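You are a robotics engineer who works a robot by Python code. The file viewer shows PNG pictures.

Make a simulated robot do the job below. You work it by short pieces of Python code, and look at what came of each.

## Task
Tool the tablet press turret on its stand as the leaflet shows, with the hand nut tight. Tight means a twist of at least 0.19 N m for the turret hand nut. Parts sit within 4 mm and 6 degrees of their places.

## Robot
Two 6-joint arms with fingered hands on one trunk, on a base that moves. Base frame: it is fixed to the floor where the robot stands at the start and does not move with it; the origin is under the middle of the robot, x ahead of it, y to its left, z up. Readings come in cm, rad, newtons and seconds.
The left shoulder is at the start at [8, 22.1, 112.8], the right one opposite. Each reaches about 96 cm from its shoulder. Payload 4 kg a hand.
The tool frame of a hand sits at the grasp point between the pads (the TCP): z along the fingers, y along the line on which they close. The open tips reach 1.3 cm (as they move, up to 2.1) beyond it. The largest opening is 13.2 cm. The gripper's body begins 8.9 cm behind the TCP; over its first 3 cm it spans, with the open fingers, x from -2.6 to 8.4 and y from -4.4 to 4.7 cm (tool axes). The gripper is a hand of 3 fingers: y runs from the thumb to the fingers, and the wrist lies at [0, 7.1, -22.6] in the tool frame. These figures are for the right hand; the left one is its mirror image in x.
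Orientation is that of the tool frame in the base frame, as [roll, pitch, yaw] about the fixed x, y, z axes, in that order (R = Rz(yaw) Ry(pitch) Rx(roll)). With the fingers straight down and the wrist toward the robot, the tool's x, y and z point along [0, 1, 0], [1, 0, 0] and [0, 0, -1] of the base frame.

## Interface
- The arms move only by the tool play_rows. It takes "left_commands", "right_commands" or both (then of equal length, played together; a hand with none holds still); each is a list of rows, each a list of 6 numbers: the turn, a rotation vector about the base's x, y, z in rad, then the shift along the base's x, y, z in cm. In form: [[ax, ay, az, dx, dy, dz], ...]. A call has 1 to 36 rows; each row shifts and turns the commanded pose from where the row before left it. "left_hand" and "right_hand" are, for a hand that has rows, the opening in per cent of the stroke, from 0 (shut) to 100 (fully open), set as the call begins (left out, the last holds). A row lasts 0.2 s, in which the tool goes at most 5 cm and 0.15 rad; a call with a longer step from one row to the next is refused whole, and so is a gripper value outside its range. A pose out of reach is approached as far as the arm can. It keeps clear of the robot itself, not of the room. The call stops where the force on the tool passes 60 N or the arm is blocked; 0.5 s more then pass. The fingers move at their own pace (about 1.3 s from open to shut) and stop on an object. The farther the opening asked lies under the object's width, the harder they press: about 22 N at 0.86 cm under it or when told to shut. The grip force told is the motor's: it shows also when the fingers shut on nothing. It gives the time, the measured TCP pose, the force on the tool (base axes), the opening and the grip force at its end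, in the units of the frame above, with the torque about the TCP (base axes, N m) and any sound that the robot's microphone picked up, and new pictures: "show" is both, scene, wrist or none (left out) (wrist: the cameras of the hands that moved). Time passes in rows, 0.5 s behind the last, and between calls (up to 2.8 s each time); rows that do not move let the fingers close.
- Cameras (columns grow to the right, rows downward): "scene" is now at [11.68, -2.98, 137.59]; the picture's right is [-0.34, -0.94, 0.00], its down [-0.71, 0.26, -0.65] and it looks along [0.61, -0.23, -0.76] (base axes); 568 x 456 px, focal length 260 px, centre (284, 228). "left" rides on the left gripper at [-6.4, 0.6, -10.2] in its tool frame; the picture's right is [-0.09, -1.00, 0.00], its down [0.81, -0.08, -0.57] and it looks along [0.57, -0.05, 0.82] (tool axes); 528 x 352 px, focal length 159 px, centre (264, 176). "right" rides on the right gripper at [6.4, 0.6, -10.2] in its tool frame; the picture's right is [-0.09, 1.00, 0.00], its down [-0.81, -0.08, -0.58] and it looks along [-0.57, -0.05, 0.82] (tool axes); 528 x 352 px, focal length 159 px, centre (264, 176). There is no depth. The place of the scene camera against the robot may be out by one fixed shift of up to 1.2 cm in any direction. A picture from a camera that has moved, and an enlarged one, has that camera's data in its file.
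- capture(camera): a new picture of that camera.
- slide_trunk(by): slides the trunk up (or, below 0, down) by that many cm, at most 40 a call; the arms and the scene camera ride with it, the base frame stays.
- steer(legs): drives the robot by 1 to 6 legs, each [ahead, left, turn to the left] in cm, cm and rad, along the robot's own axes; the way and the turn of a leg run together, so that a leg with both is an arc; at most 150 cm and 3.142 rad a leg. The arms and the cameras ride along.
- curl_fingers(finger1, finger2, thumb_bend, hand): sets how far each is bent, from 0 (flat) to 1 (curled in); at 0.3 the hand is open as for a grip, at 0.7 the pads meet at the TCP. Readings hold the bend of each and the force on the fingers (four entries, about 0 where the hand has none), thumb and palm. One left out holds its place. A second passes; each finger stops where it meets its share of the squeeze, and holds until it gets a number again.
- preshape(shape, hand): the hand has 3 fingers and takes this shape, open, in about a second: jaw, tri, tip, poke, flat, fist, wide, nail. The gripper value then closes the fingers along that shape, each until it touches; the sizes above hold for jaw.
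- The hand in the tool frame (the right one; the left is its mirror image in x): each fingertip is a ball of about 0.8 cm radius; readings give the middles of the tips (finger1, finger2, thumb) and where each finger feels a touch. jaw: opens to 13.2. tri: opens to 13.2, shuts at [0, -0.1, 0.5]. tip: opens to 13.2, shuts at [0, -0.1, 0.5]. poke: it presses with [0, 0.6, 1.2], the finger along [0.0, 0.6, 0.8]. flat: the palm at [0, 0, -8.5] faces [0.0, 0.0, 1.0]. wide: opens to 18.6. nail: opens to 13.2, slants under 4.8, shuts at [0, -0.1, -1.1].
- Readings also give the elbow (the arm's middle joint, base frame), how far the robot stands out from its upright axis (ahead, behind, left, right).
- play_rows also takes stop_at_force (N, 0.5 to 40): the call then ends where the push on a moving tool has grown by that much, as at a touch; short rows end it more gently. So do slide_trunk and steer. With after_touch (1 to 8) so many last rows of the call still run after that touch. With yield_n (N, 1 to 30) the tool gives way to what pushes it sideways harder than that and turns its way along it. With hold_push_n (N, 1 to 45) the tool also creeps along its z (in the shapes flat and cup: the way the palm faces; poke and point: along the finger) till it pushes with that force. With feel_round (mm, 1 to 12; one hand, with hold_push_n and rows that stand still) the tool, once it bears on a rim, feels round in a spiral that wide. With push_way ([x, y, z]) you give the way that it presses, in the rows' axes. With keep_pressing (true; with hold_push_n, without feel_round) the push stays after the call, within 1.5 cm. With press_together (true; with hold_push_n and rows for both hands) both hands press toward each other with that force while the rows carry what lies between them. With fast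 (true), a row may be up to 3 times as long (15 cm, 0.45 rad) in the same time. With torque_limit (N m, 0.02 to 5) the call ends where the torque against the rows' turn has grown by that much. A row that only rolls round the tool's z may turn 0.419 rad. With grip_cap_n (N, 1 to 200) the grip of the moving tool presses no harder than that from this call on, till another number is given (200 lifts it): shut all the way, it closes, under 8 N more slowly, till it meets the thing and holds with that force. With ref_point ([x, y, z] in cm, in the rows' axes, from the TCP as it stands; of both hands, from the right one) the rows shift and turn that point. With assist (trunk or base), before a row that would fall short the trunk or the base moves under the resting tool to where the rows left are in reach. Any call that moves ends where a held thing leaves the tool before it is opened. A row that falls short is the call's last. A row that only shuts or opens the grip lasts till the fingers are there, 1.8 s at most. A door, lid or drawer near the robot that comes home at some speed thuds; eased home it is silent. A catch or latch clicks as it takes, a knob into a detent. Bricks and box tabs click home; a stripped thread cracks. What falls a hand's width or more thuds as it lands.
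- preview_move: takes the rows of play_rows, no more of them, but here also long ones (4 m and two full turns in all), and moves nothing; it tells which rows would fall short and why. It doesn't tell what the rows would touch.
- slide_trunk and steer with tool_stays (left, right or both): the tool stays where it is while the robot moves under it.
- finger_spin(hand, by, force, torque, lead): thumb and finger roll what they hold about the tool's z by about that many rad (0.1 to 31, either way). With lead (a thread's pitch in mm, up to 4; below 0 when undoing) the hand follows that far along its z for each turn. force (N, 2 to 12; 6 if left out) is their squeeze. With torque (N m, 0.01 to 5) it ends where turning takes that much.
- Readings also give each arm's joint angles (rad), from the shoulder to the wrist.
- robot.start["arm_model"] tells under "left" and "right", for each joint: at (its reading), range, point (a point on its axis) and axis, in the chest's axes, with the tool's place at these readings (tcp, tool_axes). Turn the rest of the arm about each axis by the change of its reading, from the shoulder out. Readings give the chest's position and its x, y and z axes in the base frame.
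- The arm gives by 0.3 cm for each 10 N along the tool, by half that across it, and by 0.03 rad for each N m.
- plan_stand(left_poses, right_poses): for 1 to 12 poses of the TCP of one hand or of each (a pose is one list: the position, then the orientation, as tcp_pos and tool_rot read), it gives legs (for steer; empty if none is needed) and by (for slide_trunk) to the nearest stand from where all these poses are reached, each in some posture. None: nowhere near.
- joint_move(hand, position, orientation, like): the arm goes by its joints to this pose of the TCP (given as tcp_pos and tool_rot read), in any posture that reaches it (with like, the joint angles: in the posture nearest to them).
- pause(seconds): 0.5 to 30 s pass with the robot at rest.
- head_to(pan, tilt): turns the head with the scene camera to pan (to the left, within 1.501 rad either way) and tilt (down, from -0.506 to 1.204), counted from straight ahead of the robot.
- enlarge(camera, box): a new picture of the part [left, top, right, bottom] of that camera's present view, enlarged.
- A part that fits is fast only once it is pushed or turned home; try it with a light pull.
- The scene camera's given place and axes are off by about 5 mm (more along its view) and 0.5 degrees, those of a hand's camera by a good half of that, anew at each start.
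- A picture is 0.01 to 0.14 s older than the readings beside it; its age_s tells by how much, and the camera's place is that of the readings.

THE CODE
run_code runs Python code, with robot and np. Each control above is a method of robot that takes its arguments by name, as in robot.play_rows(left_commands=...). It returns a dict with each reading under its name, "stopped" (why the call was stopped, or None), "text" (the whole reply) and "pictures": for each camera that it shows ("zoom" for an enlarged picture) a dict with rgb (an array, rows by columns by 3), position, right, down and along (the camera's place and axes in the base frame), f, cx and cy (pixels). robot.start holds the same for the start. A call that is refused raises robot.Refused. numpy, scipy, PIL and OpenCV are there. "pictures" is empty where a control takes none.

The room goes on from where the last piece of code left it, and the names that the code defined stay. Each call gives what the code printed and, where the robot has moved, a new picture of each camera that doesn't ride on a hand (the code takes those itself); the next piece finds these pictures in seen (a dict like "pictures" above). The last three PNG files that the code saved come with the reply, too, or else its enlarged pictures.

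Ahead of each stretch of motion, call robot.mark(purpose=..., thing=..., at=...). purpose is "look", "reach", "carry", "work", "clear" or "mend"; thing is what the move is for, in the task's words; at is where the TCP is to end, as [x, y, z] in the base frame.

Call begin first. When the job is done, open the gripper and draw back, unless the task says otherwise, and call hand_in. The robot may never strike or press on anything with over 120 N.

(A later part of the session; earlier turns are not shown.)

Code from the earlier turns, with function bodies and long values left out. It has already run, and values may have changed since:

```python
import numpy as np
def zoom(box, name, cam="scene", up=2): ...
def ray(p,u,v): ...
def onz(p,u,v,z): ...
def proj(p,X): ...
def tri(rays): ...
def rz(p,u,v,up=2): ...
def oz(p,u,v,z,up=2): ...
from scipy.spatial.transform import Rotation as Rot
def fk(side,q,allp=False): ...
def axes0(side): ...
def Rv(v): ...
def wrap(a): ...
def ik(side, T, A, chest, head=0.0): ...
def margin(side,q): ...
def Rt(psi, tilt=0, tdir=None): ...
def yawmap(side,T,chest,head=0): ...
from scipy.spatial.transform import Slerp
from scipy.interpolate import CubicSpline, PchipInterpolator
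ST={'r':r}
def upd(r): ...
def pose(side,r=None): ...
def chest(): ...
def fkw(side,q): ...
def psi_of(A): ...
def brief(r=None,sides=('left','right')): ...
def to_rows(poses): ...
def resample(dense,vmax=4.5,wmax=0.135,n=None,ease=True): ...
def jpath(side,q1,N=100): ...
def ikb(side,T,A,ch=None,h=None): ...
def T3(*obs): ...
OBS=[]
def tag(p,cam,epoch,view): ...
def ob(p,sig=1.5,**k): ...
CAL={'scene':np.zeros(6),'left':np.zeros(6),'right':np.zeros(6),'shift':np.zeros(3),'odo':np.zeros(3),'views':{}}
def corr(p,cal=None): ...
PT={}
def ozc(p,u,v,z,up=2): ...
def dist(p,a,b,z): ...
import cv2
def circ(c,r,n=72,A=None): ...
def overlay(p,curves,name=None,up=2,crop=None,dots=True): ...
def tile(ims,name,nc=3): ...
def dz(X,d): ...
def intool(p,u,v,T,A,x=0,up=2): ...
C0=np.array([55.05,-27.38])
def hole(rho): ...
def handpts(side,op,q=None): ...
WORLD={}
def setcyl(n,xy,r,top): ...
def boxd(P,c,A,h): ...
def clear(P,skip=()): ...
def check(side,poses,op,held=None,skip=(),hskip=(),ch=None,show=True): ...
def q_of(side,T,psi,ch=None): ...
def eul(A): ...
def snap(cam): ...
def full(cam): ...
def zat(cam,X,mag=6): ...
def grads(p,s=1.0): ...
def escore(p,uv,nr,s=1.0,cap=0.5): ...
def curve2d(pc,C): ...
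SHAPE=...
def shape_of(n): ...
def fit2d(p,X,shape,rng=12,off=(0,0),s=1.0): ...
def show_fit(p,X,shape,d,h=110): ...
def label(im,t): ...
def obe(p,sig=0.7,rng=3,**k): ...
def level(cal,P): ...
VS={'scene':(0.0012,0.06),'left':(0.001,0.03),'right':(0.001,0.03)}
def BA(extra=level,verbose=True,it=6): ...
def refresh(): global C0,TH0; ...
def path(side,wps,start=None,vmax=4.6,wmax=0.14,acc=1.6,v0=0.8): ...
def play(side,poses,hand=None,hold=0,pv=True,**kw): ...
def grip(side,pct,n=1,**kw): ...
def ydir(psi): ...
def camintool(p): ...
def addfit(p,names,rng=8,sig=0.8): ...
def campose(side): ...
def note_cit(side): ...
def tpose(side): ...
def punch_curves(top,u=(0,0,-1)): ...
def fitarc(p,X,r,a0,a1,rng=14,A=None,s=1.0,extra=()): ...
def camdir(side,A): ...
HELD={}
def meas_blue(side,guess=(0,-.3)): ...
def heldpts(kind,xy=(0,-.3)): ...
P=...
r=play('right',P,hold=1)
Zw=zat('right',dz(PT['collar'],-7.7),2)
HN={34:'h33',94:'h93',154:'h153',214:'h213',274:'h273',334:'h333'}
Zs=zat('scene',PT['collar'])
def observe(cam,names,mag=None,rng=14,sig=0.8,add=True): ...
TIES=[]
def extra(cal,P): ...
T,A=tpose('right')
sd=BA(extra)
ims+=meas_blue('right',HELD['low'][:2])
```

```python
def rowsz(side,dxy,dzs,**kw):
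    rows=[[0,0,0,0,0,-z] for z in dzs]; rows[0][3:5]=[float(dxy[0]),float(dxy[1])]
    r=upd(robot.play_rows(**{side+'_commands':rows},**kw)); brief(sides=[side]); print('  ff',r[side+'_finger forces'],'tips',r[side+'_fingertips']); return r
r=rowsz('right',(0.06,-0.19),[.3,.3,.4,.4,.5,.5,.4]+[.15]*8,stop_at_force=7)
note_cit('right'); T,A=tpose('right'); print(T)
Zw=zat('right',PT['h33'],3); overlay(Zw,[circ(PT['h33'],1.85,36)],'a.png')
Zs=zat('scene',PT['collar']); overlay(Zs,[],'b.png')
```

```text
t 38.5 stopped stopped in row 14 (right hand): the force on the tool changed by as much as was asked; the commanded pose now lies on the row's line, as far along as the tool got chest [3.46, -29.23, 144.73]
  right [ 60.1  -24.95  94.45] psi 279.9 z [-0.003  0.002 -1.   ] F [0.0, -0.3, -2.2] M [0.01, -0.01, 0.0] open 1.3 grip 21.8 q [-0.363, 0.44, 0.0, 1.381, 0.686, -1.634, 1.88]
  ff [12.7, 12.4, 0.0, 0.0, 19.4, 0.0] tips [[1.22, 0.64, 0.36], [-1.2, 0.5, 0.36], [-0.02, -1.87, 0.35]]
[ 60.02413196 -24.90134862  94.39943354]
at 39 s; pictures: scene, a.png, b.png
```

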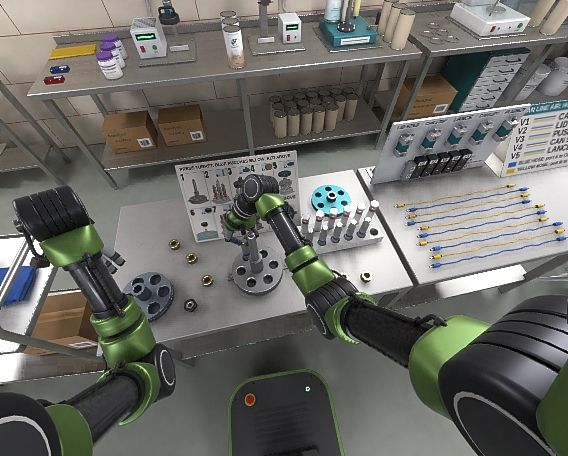

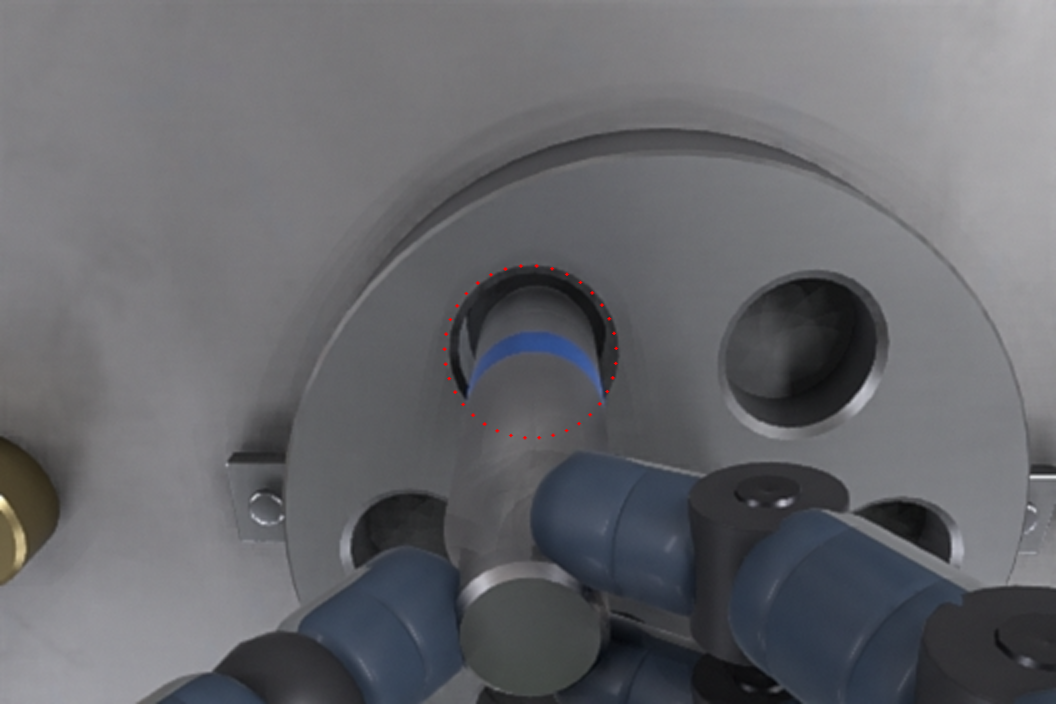

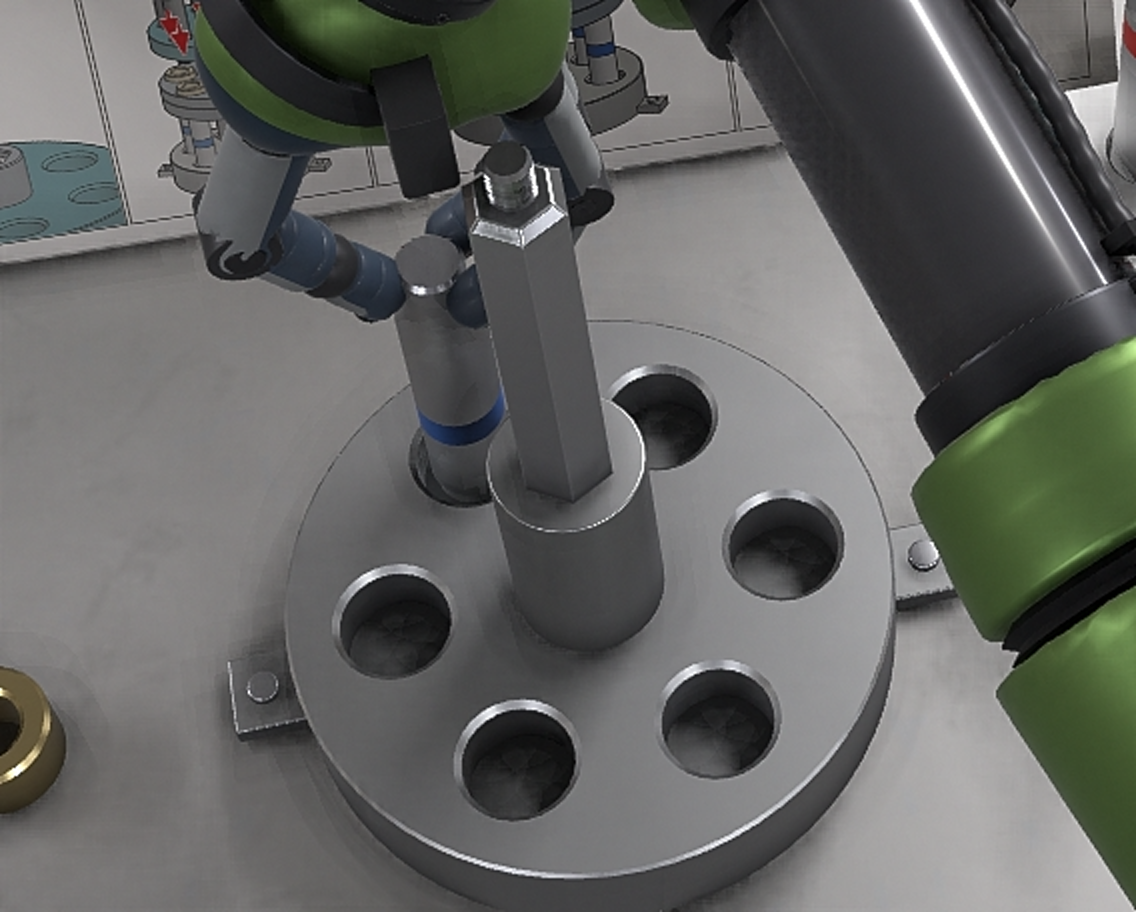

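```python
def sp(side): return tpose(side)
setcyl('B34',hole(34),.95,94.8); setcyl('B34b',hole(34),1.27,92.8)
T,A=tpose('right')
g=PT['b5'][:2]+0.1*ydir(204)
P1=path('right',[[T[0],T[1],96.6,280,1.0],[63,-28.5,99,260],[62.5,-36,99,236],[62.6,-60,99,208],[*g,97,204,2.5],[*g,93.5,204,1.1]],start=(T,A))
check('right',P1,3.6)
robot.mark(purpose="clear", thing="blue punch", at=[T[0],T[1],96.6])
r=grip('right',27)
robot.mark(purpose="reach", thing="blue punch", at=[*g,93.5])
r=play('right',P1); note_cit('right')
T,A=tpose('right'); print(T,'punch in tool',(A.T@(PT['b5']-T)).round(2),r['right_fingertips'])
ims=observe('right',['b5','b4','r6'],rng=8,sig=1.5,add=False); tile(ims,'a.png')
Z=zat('right',PT['b5'],3); overlay(Z,[np.array(r['right_fingertips'])@A.T+T,circ(PT['b5'],.8)],'b.png')
Zs=zat('scene',PT['collar']); overlay(Zs,[circ([*hole(34),94.8],.8,24)],'c.png')
```

```text
right n 23 margin 0.33@3 jump 0.10 [('B34', 0.4, 1), ('B34b', 0.6, 0), ('r5', 0.62, 22), ('b5', 0.8, 21), ('b5b', 0.82, 22), ('hex', 1.29, 1)]
t 40.1 stopped None chest [3.42, -29.27, 144.78]
  right [ 60.05 -24.96  94.42] psi 279.9 z [-0.001  0.002 -1.   ] F [0.6, -0.8, 0.1] M [-0.01, 0.03, 0.01] open 3.58 grip 0.1 q [-0.363, 0.436, 0.0, 1.381, 0.686, -1.634, 1.878]
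  tips [[1.13, 2.55, 0.46], [-1.24, 2.57, 0.52], [-0.01, -2.71, 0.42]] ff [0.0, 0.1, 0.0, 0.0, 0.0, 0.0]
t 46.0 stopped None chest [3.46, -29.43, 144.78]
  right [ 62.67 -68.    93.38] psi 204.2 z [-0.    -0.008 -1.   ] F [1.2, -0.7, -1.4] M [-0.02, 0.04, -0.01] open 3.58 grip 0.1 q [0.417, 0.305, 0.0, 1.553, 0.501, -1.372, 2.33]
[ 62.52639544 -68.1105189   93.50787477] punch in tool [ 0.04 -0.21 -0.47] [[1.13, 2.55, 0.46], [-1.24, 2.57, 0.52], [-0.01, -2.71, 0.42]]
at 46 s; pictures: scene, a.png, b.png, c.png
```

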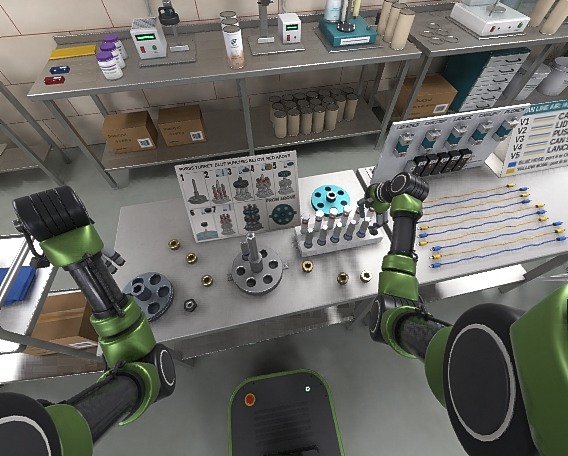

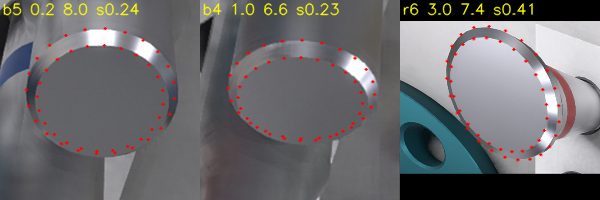

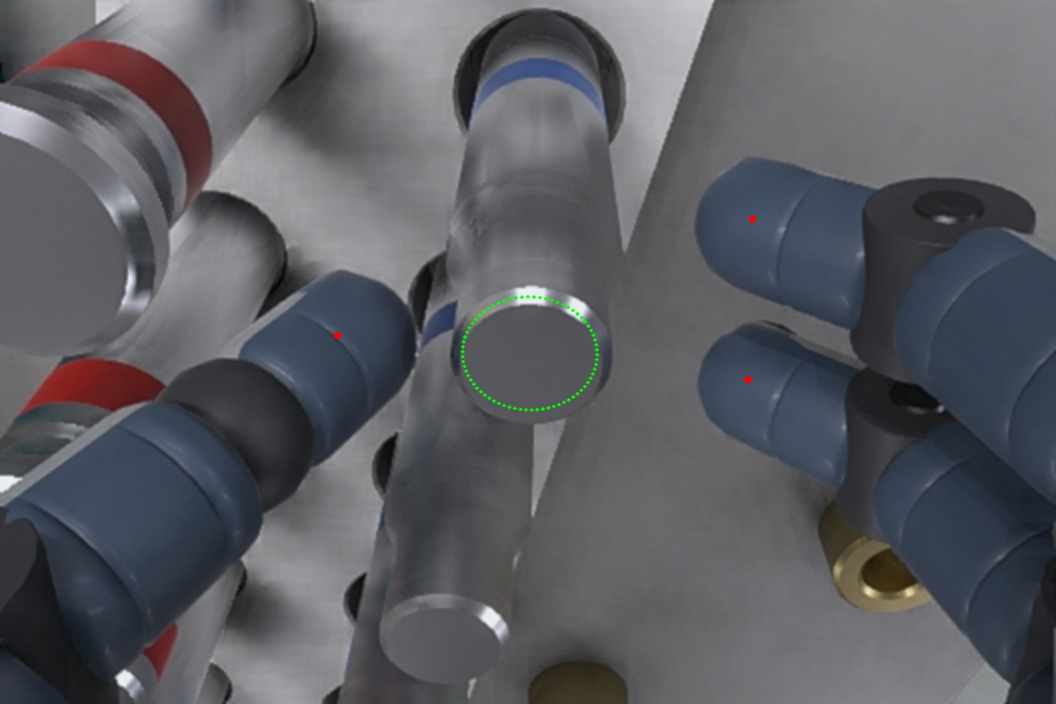

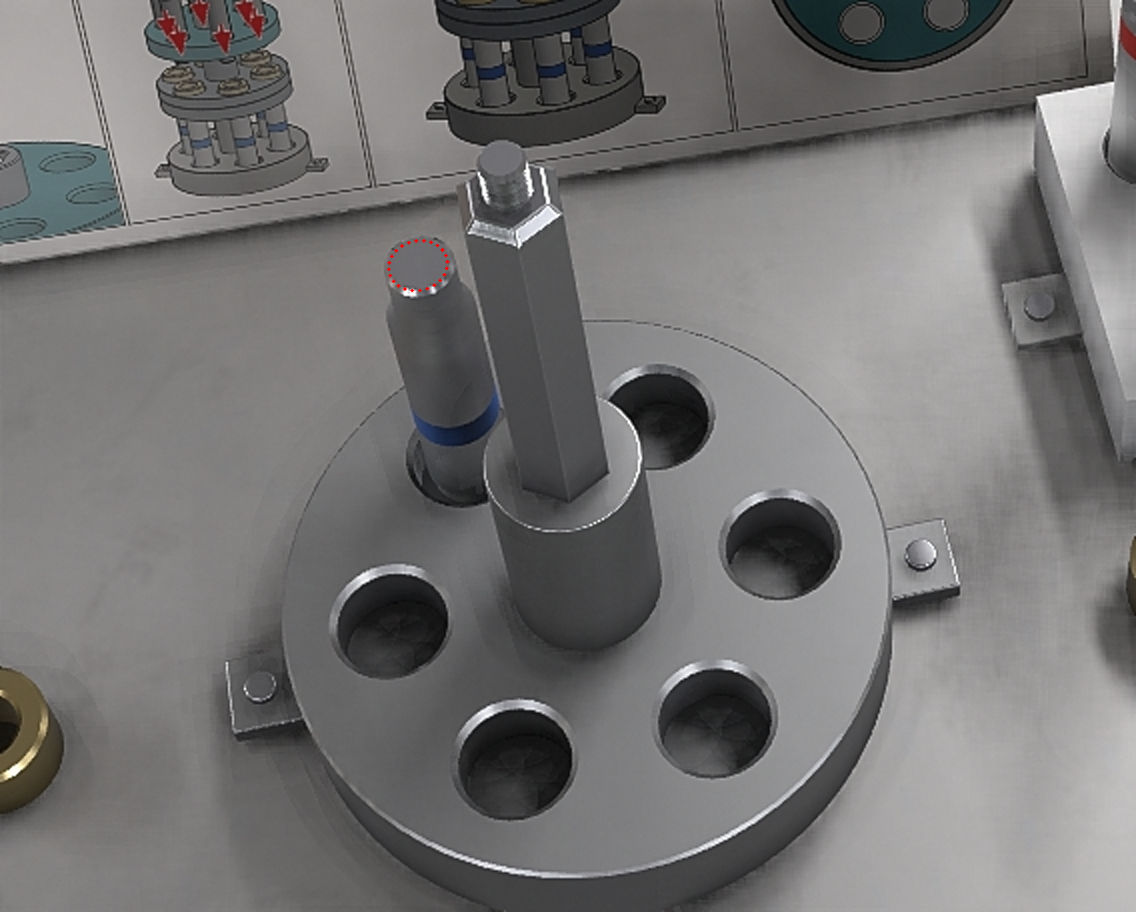

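```python
VS['left']=VS['right']=(0.002,0.08)
def take(side,kind,n):
    for k in (n,n+'b'): WORLD.pop(k,None)
    return grip(side,0,n=3)
r=take('right','blue','b5')
T,A=tpose('right')
HELD['low']=np.array([-.1,-.35,12.3]); HELD['ztop']=-.45
g=hole(334)-(Rt(244)@HELD['low'])[:2]
P=path('right',[[T[0],T[1],95.5,204,1.0],[T[0],T[1],98.2,204,1.8],[58.5,-66,99.6,206],[56.7,-55,99.6,216],[57.5,-43,99.2,228],[59.6,-35,98.4,240,3],[*g,97.6,244,1.8]],start=(T,A))
m,j,b=check('right',P,1.4,heldpts('blue'),hskip=('rack',))
robot.mark(purpose="carry", thing="blue punch", at=[*g,94.4])
r=play('right',P,hold=1); note_cit('right'); print(r['right_fingertips'],r['right_finger forces'])
def align_blue(side,rho,names):
    n0=len(OBS); ims=observe(side,[HN[rho]]+names,rng=14,sig=1.0)
    BA(extra,verbose=False); print('view',CAL['views'][full(side)['view']].round(3))
    ims2=meas_blue(side,HELD['low'][:2]); T,A=tpose(side); d=PT[HN[rho]]-(T+A@HELD['low']); print('hole - head',d.round(2))
    tile(ims+[cv2.resize(i,(200,200),interpolation=cv2.INTER_AREA) for i in ims2],'a.png',7)
    Zw=zat(side,dz(PT['collar'],-7.7),2); overlay(Zw,[circ(PT[n],1.85,36) for n in HN.values()]+[circ(T+A@HELD['low'],1.59,36)],'b.png')
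    return d
d=align_blue('right',334,['h273','dR1'])
```

```text
t 48.2 stopped None chest [3.49, -29.44, 144.78]
  right [ 62.54 -68.02  93.39] psi 204.2 z [-0.002 -0.009 -1.   ] F [0.0, 0.2, 0.0] M [-0.03, 0.02, -0.01] open 1.21 grip 15.2 q [0.415, 0.305, 0.0, 1.552, 0.501, -1.37, 2.33]
  tips [[1.13, 0.71, 0.47], [-1.18, 0.74, 0.5], [0.05, -1.95, 0.32]] ff [7.3, 7.1, 0.0, 0.0, 13.4, 0.0]
right n 18 margin 0.42@7 jump 0.11 [('h:table', -0.09, 0), ('h:stand', 0.4, 17), ('h:b1b', 1.21, 10), ('r5', 1.28, 0), ('h:b1', 1.53, 10), ('h:b4b', 1.59, 6)]
t 52.8 stopped None chest [3.36, -29.4, 144.64]
  right [ 60.41 -30.74  97.52] psi 243.4 z [ 0.002  0.005 -1.   ] F [0.8, 0.0, -4.8] M [0.0, 0.03, 0.0] open 1.11 grip 22.0 q [-0.293, 0.305, 0.0, 1.676, 0.49, -1.463, 2.41]
[[1.13, 0.71, 0.47], [-1.17, 0.56, 0.55], [0.0, -1.8, 0.28]] [11.8, 11.2, 0.1, 0.1, 19.0, 0.1]
view [ 0.    -0.     0.     0.015  0.005 -0.013]
top in tool [-0.03 -0.12 -0.45] head in tool [ 0.08 -0.63 12.17]
hole - head [-0.47 -0.02 -1.62]
at 53 s; pictures: scene, a.png, b.png
```

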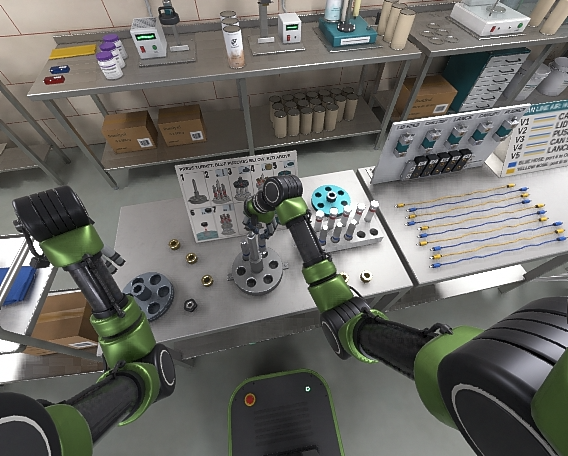

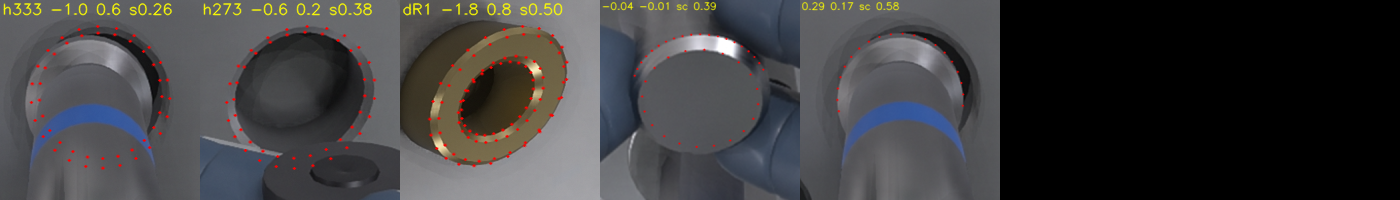

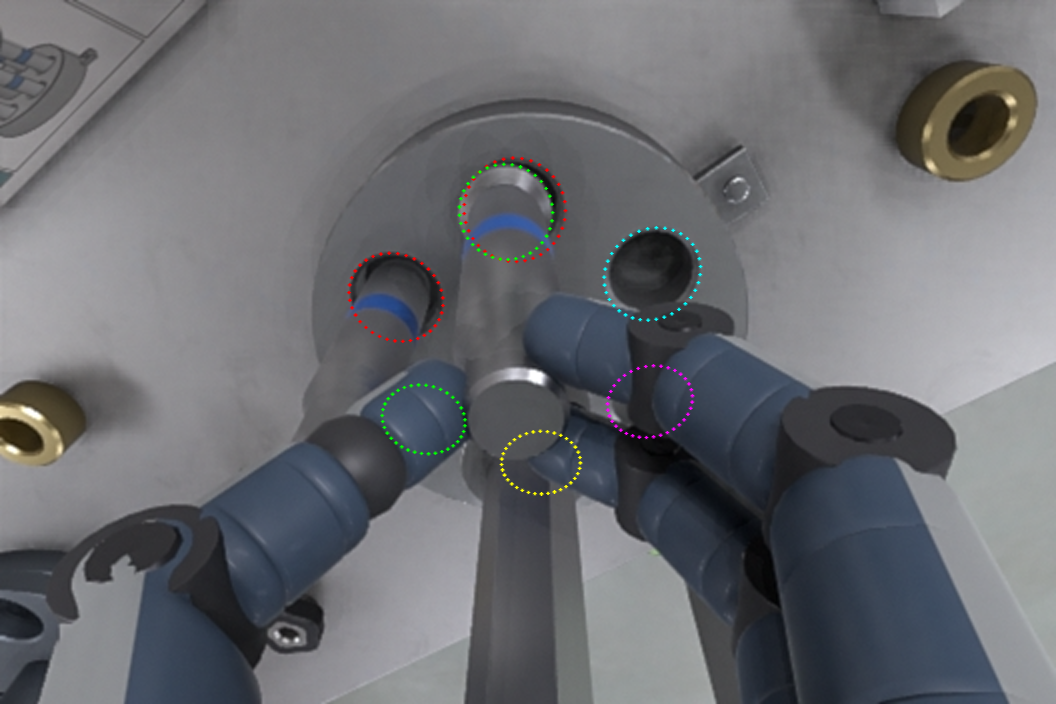

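```python
def insert_blue(side,d):
    gap=-d[2]-0.74  # bottom above the stand's top
    tot=gap+2.35; dzs=[max(0.05,(gap-0.6)/2)]*2+[.3,.35,.4,.5,.5,.4]; rest=tot-sum(dzs); dzs+=[.15]*int(np.ceil((rest+.45)/.15))
    rows=[[0,0,0,0,0,-z] for z in dzs]; rows[0][3:5]=(d[:2]*.6).tolist(); rows[1][3:5]=(d[:2]*.4).tolist()
    r=upd(robot.play_rows(**{side+'_commands':rows},stop_at_force=7)); brief(sides=[side]); print('  ff',r[side+'_finger forces'],'tips',r[side+'_fingertips'],len(rows)); note_cit(side)
    return r
r=insert_blue('right',d)
Zw=zat('right',PT['h333'],3); overlay(Zw,[circ(PT['h333'],1.85,36)],'a.png')
```

```text
t 56.0 stopped None chest [3.34, -29.23, 144.84]
  right [ 59.78 -30.63  94.27] psi 243.5 z [ 0.002  0.006 -1.   ] F [1.0, -0.3, 1.1] M [-0.03, -0.01, -0.01] open 1.16 grip 22.1 q [-0.298, 0.271, 0.0, 1.623, 0.494, -1.382, 2.372]
  ff [13.1, 12.1, 0.0, 0.0, 21.2, 0.0] tips [[1.26, 0.8, 0.41], [-1.17, 0.49, 0.46], [0.0, -1.8, 0.28]] 15
at 56 s; pictures: scene, a.png
```

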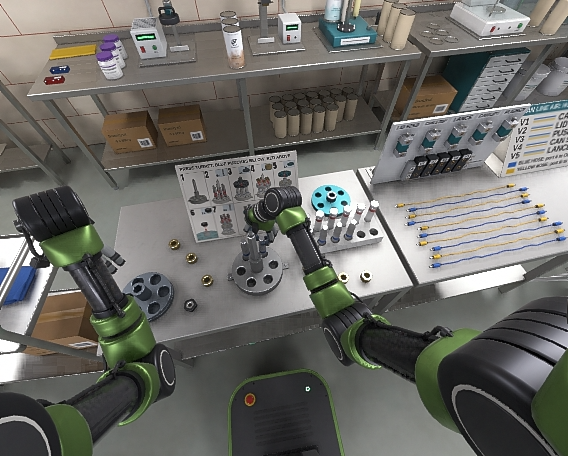

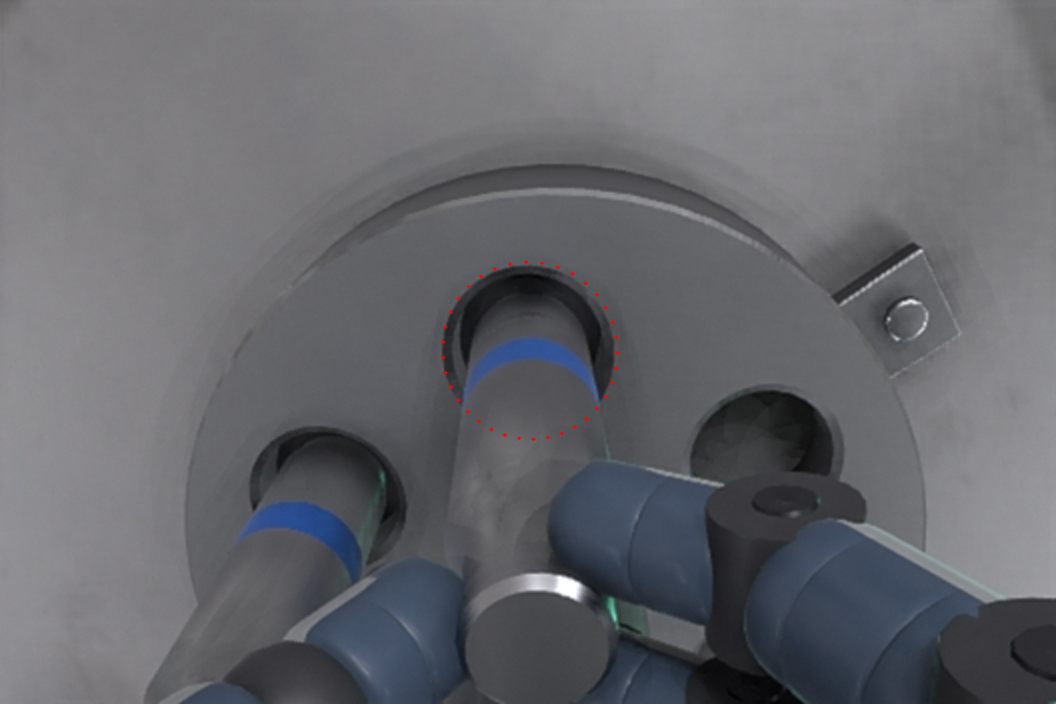

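```python
def placed(rho):
    setcyl('B%d'%rho,hole(rho),.95,94.8); setcyl('B%db'%rho,hole(rho),1.27,92.8)
placed(334)
def jspline(side,qs,N=200):
    qs=np.array(qs); d=np.abs(np.diff(qs,axis=0)).max(1)+0.3; s=np.r_[0,np.cumsum(d)]; f=PchipInterpolator(s,qs,axis=0)
    return [fkw(side,q)[:2] for q in f(np.linspace(0,s[-1],N))]
T,A=tpose('right')
Pa=path('right',[[T[0],T[1],96.6,243.5,1.0],[62,-36,100,236]],start=(T,A))
g=PT['b4'][:2]+0.1*ydir(150)
qa=ikb('right',*Pa[-1]); qb=ikb('right',[*g,101],Rt(150)); print(qa,qb)
for lift in (0,0.1,0.2):
    qm=(qa+qb)/2; qm[1]+=lift
    D=jspline('right',[qa,qm,qb],60); print(lift,[ (p[0].round(0)).tolist() for p in D[::8]]); check('right',D,3.6)
```

```text
[-0.1918115   0.32618654  0.          1.71208102  0.46903253 -1.50764864  2.46192311] [ 0.18094053  0.28467999  0.          1.80445571 -0.2246718  -1.42508612 -2.83658642]
0 [[62.0, -36.0, 100.0], [69.0, -43.0, 102.0], [75.0, -47.0, 106.0], [77.0, -47.0, 109.0], [77.0, -46.0, 110.0], [74.0, -46.0, 108.0], [69.0, -51.0, 104.0], [64.0, -59.0, 101.0]]
right n 60 margin 0.17@59 jump 0.09 [('leaf', 4.01, 26), ('B334', 5.26, 0), ('b3', 5.65, 56), ('r4', 5.72, 57), ('r1', 5.76, 6), ('b4', 5.86, 58)]
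0.1 [[62.0, -36.0, 100.0], [71.0, -43.0, 104.0], [77.0, -46.0, 111.0], [80.0, -47.0, 116.0], [80.0, -46.0, 117.0], [77.0, -47.0, 114.0], [71.0, -51.0, 107.0], [65.0, -59.0, 102.0]]
right n 60 margin 0.17@59 jump 0.09 [('leaf', 3.05, 22), ('B334', 5.26, 0), ('b4', 5.87, 59), ('b3', 6.01, 59), ('r4', 6.11, 59), ('r5', 6.63, 59)]
0.2 [[62.0, -36.0, 100.0], [73.0, -42.0, 107.0], [80.0, -46.0, 116.0], [83.0, -47.0, 123.0], [82.0, -46.0, 124.0], [79.0, -47.0, 119.0], [74.0, -51.0, 111.0], [66.0, -59.0, 103.0]]
right n 60 margin 0.17@59 jump 0.09 [('leaf', 3.8, 15), ('B334', 5.26, 0), ('b4', 5.87, 59), ('b3', 6.01, 59), ('r4', 6.11, 59), ('r5', 6.63, 59)]
at 56 s; pictures: none, as the robot has not moved
```

```python
def dense(poses,k=8):
    Ts=np.array([p[0] for p in poses]); s=np.arange(len(poses)); sl=Slerp(s,Rot.from_matrix(np.array([p[1] for p in poses]))); u=np.linspace(0,s[-1],k*s[-1]+1)
    return [(np.array([np.interp(x,s,Ts[:,j]) for j in range(3)]),sl(x).as_matrix()) for x in u]
def roll_path(side,pa,pb,mid,N=80):
    qa=ikb(side,*pa); qb=ikb(side,*pb); out=[]
    for t in np.linspace(0,1,N):
        _,A,_=fkw(side,qa+(qb-qa)*t); T=pa[0]*(1-t)+pb[0]*t+np.array(mid)*4*t*(1-t); out.append((T,A))
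    return out
def timed(D,slow=(),vmax=4.6,wmax=0.145,acc=1.6,v0=0.8):
    d=to_rows(D); dl=np.maximum(np.linalg.norm(d[:,3:],axis=1),np.linalg.norm(d[:,:3],axis=1)*vmax/wmax)+1e-9
    v=np.full(len(dl),vmax)
    for a,b,vv in slow: v[a:b]=vv
    v[0]=min(v[0],v0); v[-1]=min(v[-1],v0*.6)
    for i in range(1,len(v)): v[i]=min(v[i],np.sqrt(v[i-1]**2+2*acc*dl[i]))
    for i in range(len(v)-2,-1,-1): v[i]=min(v[i],np.sqrt(v[i+1]**2+2*acc*dl[i]))
    t=np.r_[0,np.cumsum(dl/v)]; n=int(np.ceil(t[-1])); Ts=np.array([p[0] for p in D]); sl=Slerp(t,Rot.from_matrix(np.array([p[1] for p in D])))
    return [(np.array([np.interp(x,t,Ts[:,j]) for j in range(3)]),sl(min(x,t[-1])).as_matrix()) for x in np.linspace(0,t[-1],n+1)]
Pa=path('right',[[T[0],T[1],96.6,243.5,1.0],[61.5,-35,99.5,240]],start=(T,A))
pb=(np.array([*g,99.5]),Rt(150))
Dr=roll_path('right',Pa[-1],pb,[2,-3,4.5])
Pc=path('right',[[*g,97,150,2.5],[*g,93.5,150,1.1]],start=pb)
Da,Dc=dense(Pa),dense(Pc)
D=Da[:-1]+Dr+Dc[1:]
na=sum(p[0][2]<96.6 for p in Da); nc=sum(p[0][2]<97 for p in Dc)
P1=timed(D,[(0,na,1.0),(len(D)-nc,len(D),1.1)])
check('right',P1,3.6); print(np.array([ikb('right',*p) for p in P1[::5]]).round(2))
```

```text
right n 46 margin 0.18@41 jump 0.18 [('B334', 0.44, 1), ('B334b', 0.45, 0), ('b4', 0.86, 44), ('b4b', 0.86, 45), ('r4', 1.25, 45), ('b3b', 1.26, 45)]
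[[-0.3   0.28  0.    1.6   0.5  -1.37  2.37]
 [-0.21  0.32  0.    1.72  0.49 -1.52  2.38]
 [-0.21  0.16  0.    1.94  0.35 -1.55  1.71]
 [-0.13 -0.    0.    2.05  0.27 -1.49  0.93]
 [ 0.06 -0.08  0.    2.06  0.24 -1.43  0.05]
 [ 0.26 -0.03  0.    2.01  0.22 -1.42 -0.81]
 [ 0.35  0.1   0.    1.93  0.15 -1.43 -1.57]
 [ 0.31  0.22  0.    1.87 -0.   -1.43 -2.21]
 [ 0.19  0.27  0.    1.79 -0.21 -1.39 -2.79]
 [ 0.18  0.22  0.    1.66 -0.24 -1.23 -2.79]]
at 56 s; pictures: none, as the robot has not moved
```

```python
robot.mark(purpose="clear", thing="blue punch", at=[T[0],T[1],96.6])
r=grip('right',27)
robot.mark(purpose="reach", thing="blue punch", at=[*g,93.5])
def play(side,poses,hand=None,hold=0,pv=True,cut=None,**kw):
    rows=to_rows(poses).tolist()+[[0]*6]*hold
    parts=[rows[:cut],rows[cut:]] if cut else [rows[i:i+36] for i in range(0,len(rows),36)]
    for k,part in enumerate(parts):
        a={side+'_commands':part}
        if pv:
            t=robot.preview_move(**a)['text']
            if 'every row is in reach' not in t: print('PREVIEW',k,t); return None
        if hand is not None and k==0: a[side+'_hand']=hand
        r=upd(robot.play_rows(**a,**kw))
        if r['stopped']: break
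    brief(sides=[side]); return r
r=play('right',P1); note_cit('right')
def precheck(side,n,others=(),mag=3):
    T,A=tpose(side); ims=observe(side,[n]+list(others),rng=14,sig=1.5,add=False)
    z,uv,dd,sc=observe.D[n]; o,dr=ray(corr(z),*uv); X=o+dr*(PT[n][2]-o[2])/dr[2]; e=A.T@(X-T)
    print('tcp',T.round(2),n,'in tool',e.round(2),ST['r'][side+'_fingertips']); 
    Z=zat(side,PT[n],mag); im=overlay(Z,[np.array(ST['r'][side+'_fingertips'])@A.T+T,circ(X,shape_of(n)[0][1])],'a.png')
    return e
e=precheck('right','b4')
Zs=zat('scene',PT['collar']); overlay(Zs,[circ([*hole(k),94.8],.8,24) for k in (34,334)],'b.png')
```

```text
t 58.8 stopped None chest [3.34, -29.24, 144.83]
  right [ 59.87 -30.71  94.29] psi 243.4 z [ 0.001  0.007 -1.   ] F [0.0, 0.7, 0.5] M [0.02, -0.03, 0.0] open 3.78 grip 0.1 q [-0.295, 0.271, 0.0, 1.625, 0.496, -1.386, 2.374]
  tips [[1.22, 2.46, 0.49], [-1.25, 2.6, 0.53], [0.05, -2.71, 0.37]] ff [0.0, 0.0, 0.0, 0.0, 0.1, 0.1]
t 69.5 stopped None chest [3.41, -29.44, 144.76]
  right [ 62.3  -62.87  93.14] psi 150.1 z [-0.006 -0.001 -1.   ] F [0.2, 0.3, -0.3] M [-0.04, -0.01, -0.04] open 3.75 grip 0.0 q [0.182, 0.216, 0.0, 1.667, -0.234, -1.227, -2.789]
tcp [ 62.14 -62.81  93.11] b4 in tool [-0.25 -0.19 -0.88] [[1.22, 2.46, 0.49], [-1.25, 2.6, 0.53], [0.05, -2.71, 0.37]]
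at 69 s; pictures: scene, a.png, b.png
```

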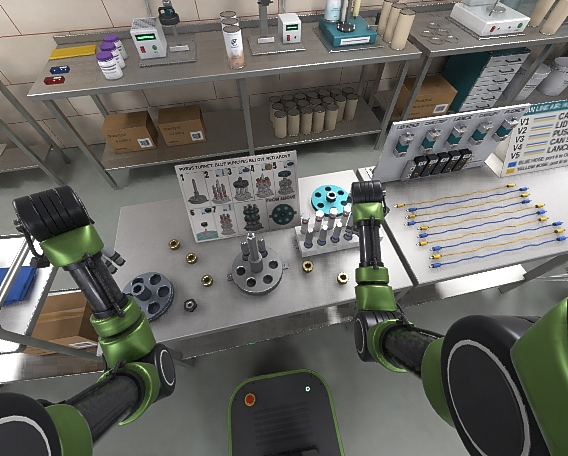

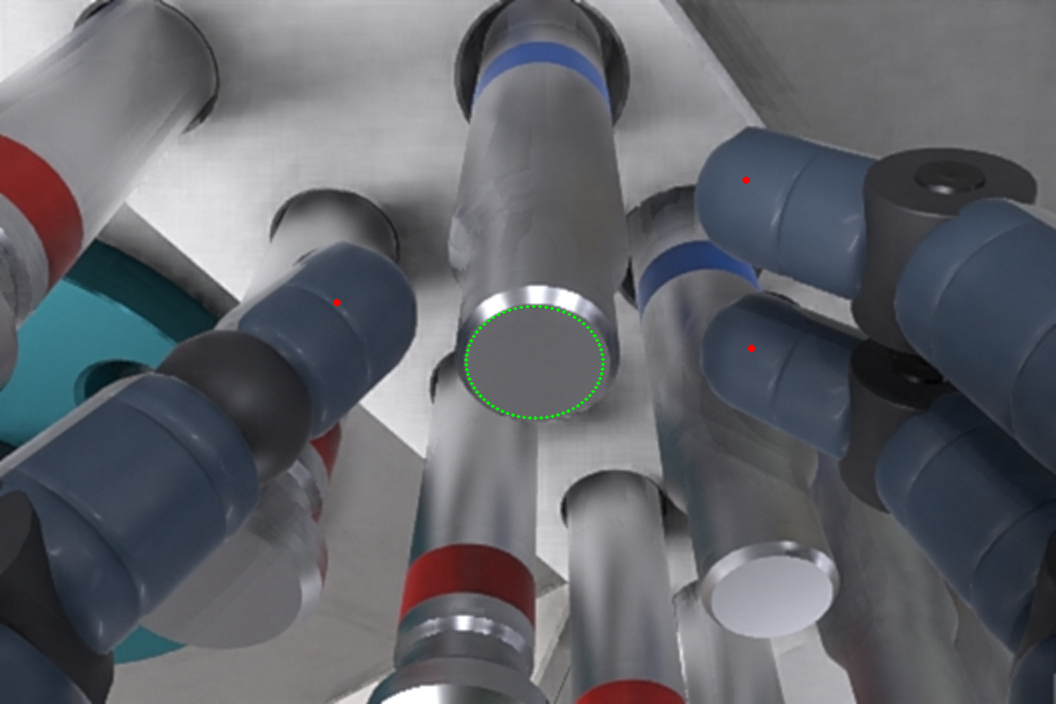

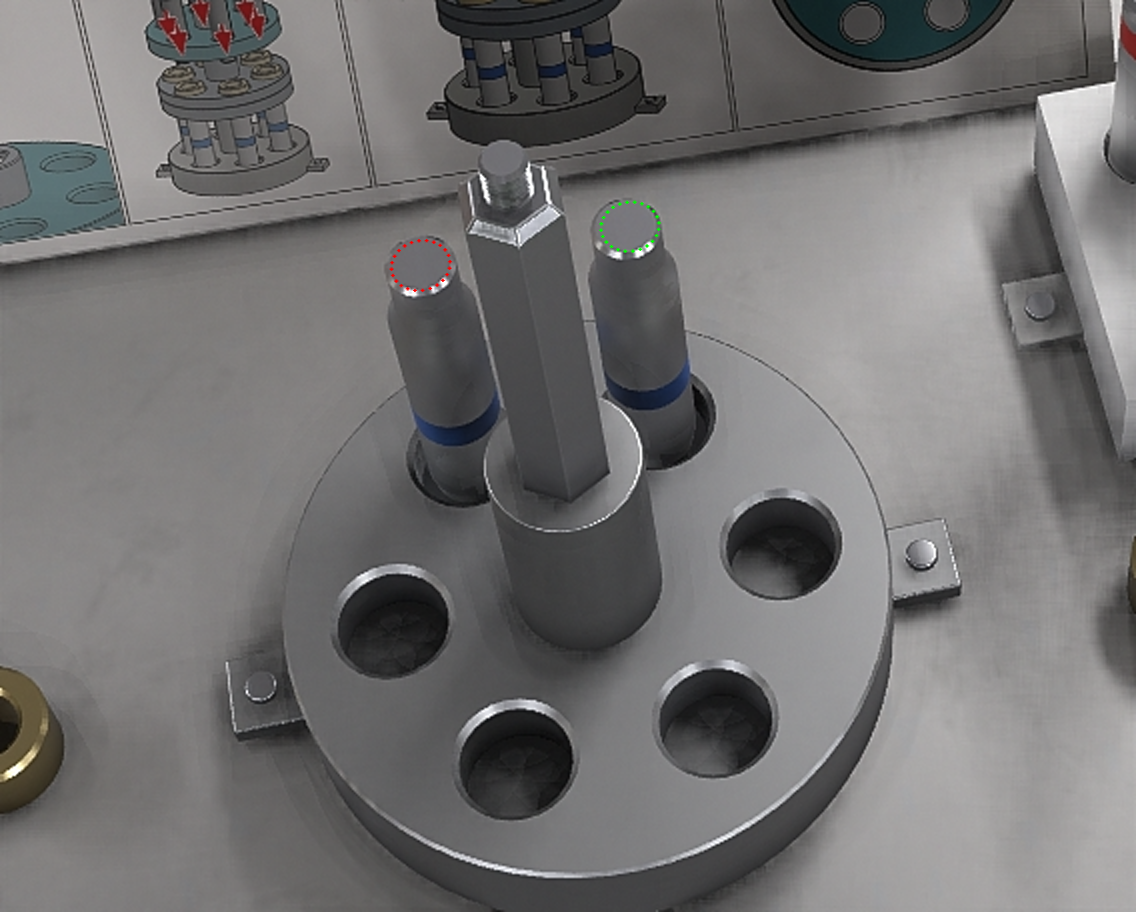

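```python
CMD={}
_pr=robot.play_rows
def setcmd(side): CMD[side]=tuple(np.array(x) for x in tpose(side))
def prows(**kw):
    r=upd(robot.play_rows(**kw))
    for s in ('left','right'):
        if s+'_commands' in kw:
            if r['stopped'] or any(k in kw for k in ('hold_push_n','yield_n','feel_round')) or s not in CMD: note_cit(s); setcmd(s)
            else:
                T,A=CMD[s]
                for row in kw[s+'_commands']: T=T+np.array(row[3:]); A=Rv(np.array(row[:3],float))@A
                CMD[s]=(T,A); note_cit(s)
                # the estimate of the commanded pose leans on free-air readings
                Tm,Am=tpose(s); print('   meas-cmd',(Tm-T).round(2),Rot.from_matrix(Am@A.T).as_rotvec().round(3))
    return r
def blend(side,k=0.4):
    T,A=CMD[side]; Tm,Am=tpose(side); CMD[side]=(T+(Tm-T)*k,Rv(Rot.from_matrix(Am@A.T).as_rotvec()*k)@A)
def play(side,poses,hand=None,hold=0,pv=True,cut=None,**kw):
    rows=to_rows(poses).tolist()+[[0]*6]*hold
    parts=[rows[:cut],rows[cut:]] if cut else [rows[i:i+36] for i in range(0,len(rows),36)]
    for k,part in enumerate(parts):
        a={side+'_commands':part}
        if pv:
            t=robot.preview_move(**a)['text']
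            if 'every row is in reach' not in t: print('PREVIEW',k,t); raise RuntimeError('preview')
        if hand is not None and k==0: a[side+'_hand']=hand
        r=prows(**a,**kw)
        if r['stopped']: break
    brief(sides=[side])
    if r['stopped'] and 'stop_at_force' not in kw: raise RuntimeError('stopped')
    if not r['stopped']: blend(side)
    return r
def grip(side,pct,n=1,shift=None,**kw):
    rows=([[0,0,0,*map(float,shift)]] if shift is not None else [])+[[0]*6]*n
    r=prows(**{side+'_commands':rows,side+'_hand':pct},**kw); brief(sides=[side]); print('  tips',r[side+'_fingertips'],'ff',r[side+'_finger forces']); return r
def take(side,n,e,ztgt,ey=-0.2,**kw):
    for k in (n,n+'b'): WORLD.pop(k,None)
    T,A=tpose(side); sh=A@np.array([e[0] if abs(e[0])>0.08 else 0,(e[1]-ey) if abs(e[1]-ey)>0.15 else 0,(e[2]-ztgt) if abs(e[2]-ztgt)>0.15 else 0])
    return grip(side,0,n=2,shift=sh,**kw)
def insert_blue(side,d):
    gap=-d[2]-0.74
    tot=gap+2.35; dzs=[max(0.05,(gap-0.6)/2)]*2+[.3,.35,.4,.5,.5,.4]; rest=tot-sum(dzs); dzs+=[.15]*int(np.ceil((rest+.7)/.15))
    rows=[[0,0,0,0,0,-z] for z in dzs]; rows[0][3:5]=(d[:2]*.6).tolist(); rows[1][3:5]=(d[:2]*.4).tolist()
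    r=prows(**{side+'_commands':rows},stop_at_force=6); brief(sides=[side]); print('  ff',r[side+'_finger forces'],'tips',r[side+'_fingertips'],len(rows))
    return r
setcmd('right')
r=take('right','b4',e,-0.5)
T,A=CMD['right']
HELD['low']=np.array([0,-.45,12.1]); HELD['ztop']=float((tpose('right')[1].T@(PT['b4']-tpose('right')[0]))[2]); print(HELD['ztop'])
g=hole(274)-(Rt(184)@HELD['low'])[:2]
P=path('right',[[T[0],T[1],95.5,150,1.0],[T[0],T[1],98.2,150,1.8],[58,-61,99.5,153],[56.2,-52,99.5,162],[55.6,-41,98.8,176,3.5],[*g,97.6,184,1.8]],start=(T,A))
m,j,b=check('right',P,1.4,heldpts('blue'),hskip=('rack','table'))
assert m>0.05
robot.mark(purpose="carry", thing="blue punch", at=[*g,94.3])
r=play('right',P,hold=1); print(r['right_fingertips'],r['right_finger forces'])
d=align_blue('right',274,['h213'])
```

```text
meas-cmd [ 0.06 -0.09 -0.05] [-0.001 -0.001  0.001]
t 70.6 stopped None chest [3.42, -29.44, 144.76]
  right [ 62.37 -62.63  93.5 ] psi 150.1 z [-0.006 -0.001 -1.   ] F [-0.1, 0.1, -0.9] M [0.02, 0.02, 0.04] open 1.92 grip 0.0 q [0.178, 0.222, 0.0, 1.67, -0.236, -1.237, -2.787]
  tips [[1.21, 1.34, 0.52], [-1.2, 1.52, 0.48], [0.01, -2.03, 0.41]] ff [0.1, 0.0, 0.0, 0.0, 0.1, 0.0]
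-0.5490007905308423
right n 17 margin 0.14@6 jump 0.11 [('h:stand', 0.4, 16), ('b3', 1.19, 0), ('b3b', 1.32, 0), ('r4', 1.72, 0), ('h:b3b', 1.91, 6), ('h:collar', 2.0, 16)]
   meas-cmd [ 0.01 -0.27  0.06] [-0.003 -0.003  0.003]
t 74.5 stopped None chest [3.25, -29.27, 144.67]
  right [ 54.9  -33.61  97.7 ] psi 184.2 z [ 0.005 -0.002 -1.   ] F [-0.1, 0.5, -0.4] M [-0.01, -0.01, -0.01] open 0.0 grip 22.2 q [-0.435, 0.117, 0.0, 1.932, -0.241, -1.386, -2.81]
[[1.23, 0.02, 0.44], [-1.17, 0.0, 0.47], [0.02, -0.28, 0.1]] [0.1, 0.0, 0.1, 0.0, 0.0, 0.1]
view [ 0.     0.     0.    -0.001  0.006  0.009]
top in tool [-0.05 -0.56 -0.55] head in tool [ 0.15 -0.25 12.07]
hole - head [ 0.17  0.52 -1.91]
at 74 s; pictures: scene, a.png, b.png
```

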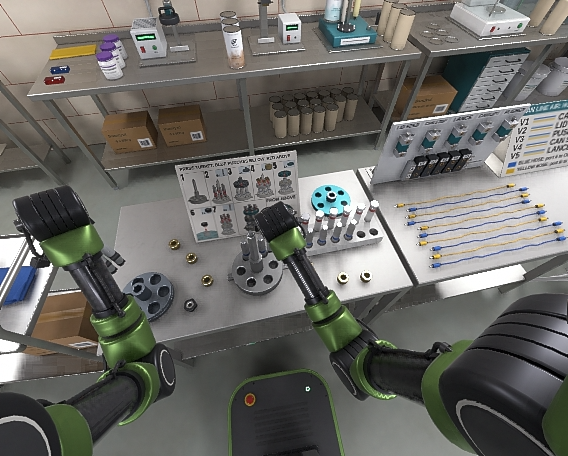

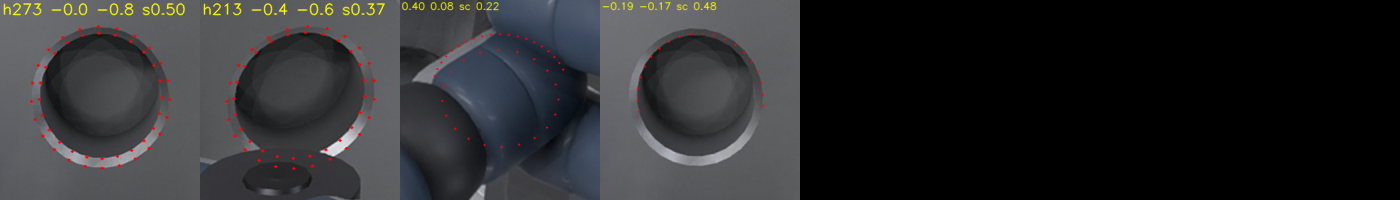

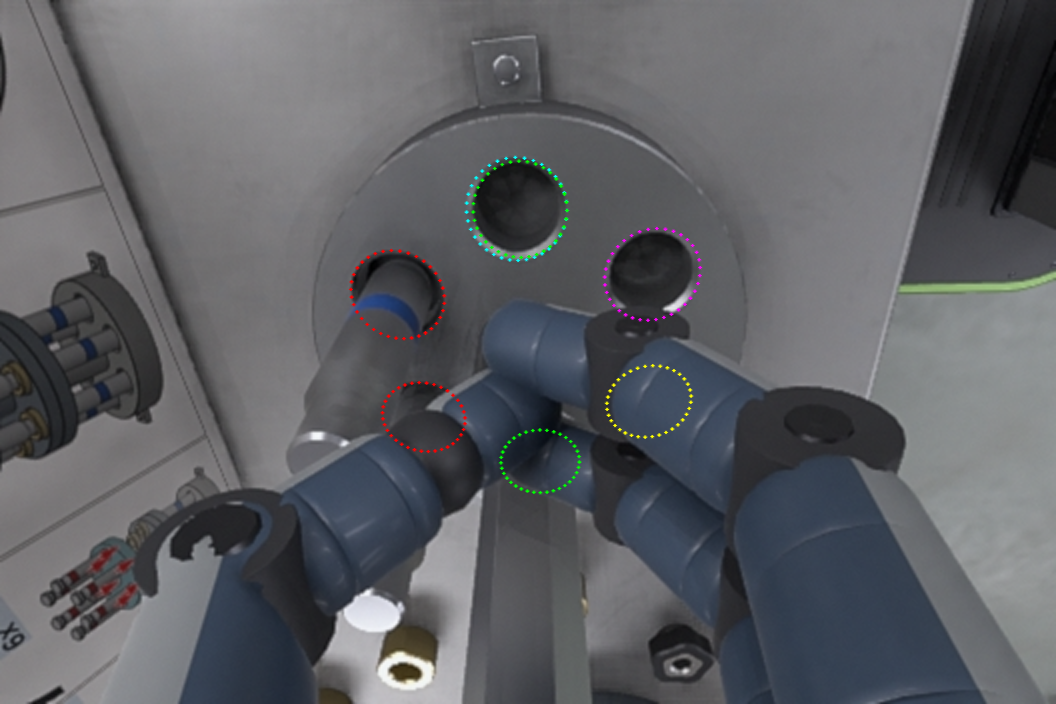

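```python
Zs=zat('scene',PT['b4']); overlay(Zs,[circ(PT['b%d'%i],.8,24) for i in range(1,5)],'a.png')
```

```text
at 74 s; pictures: a.png
```

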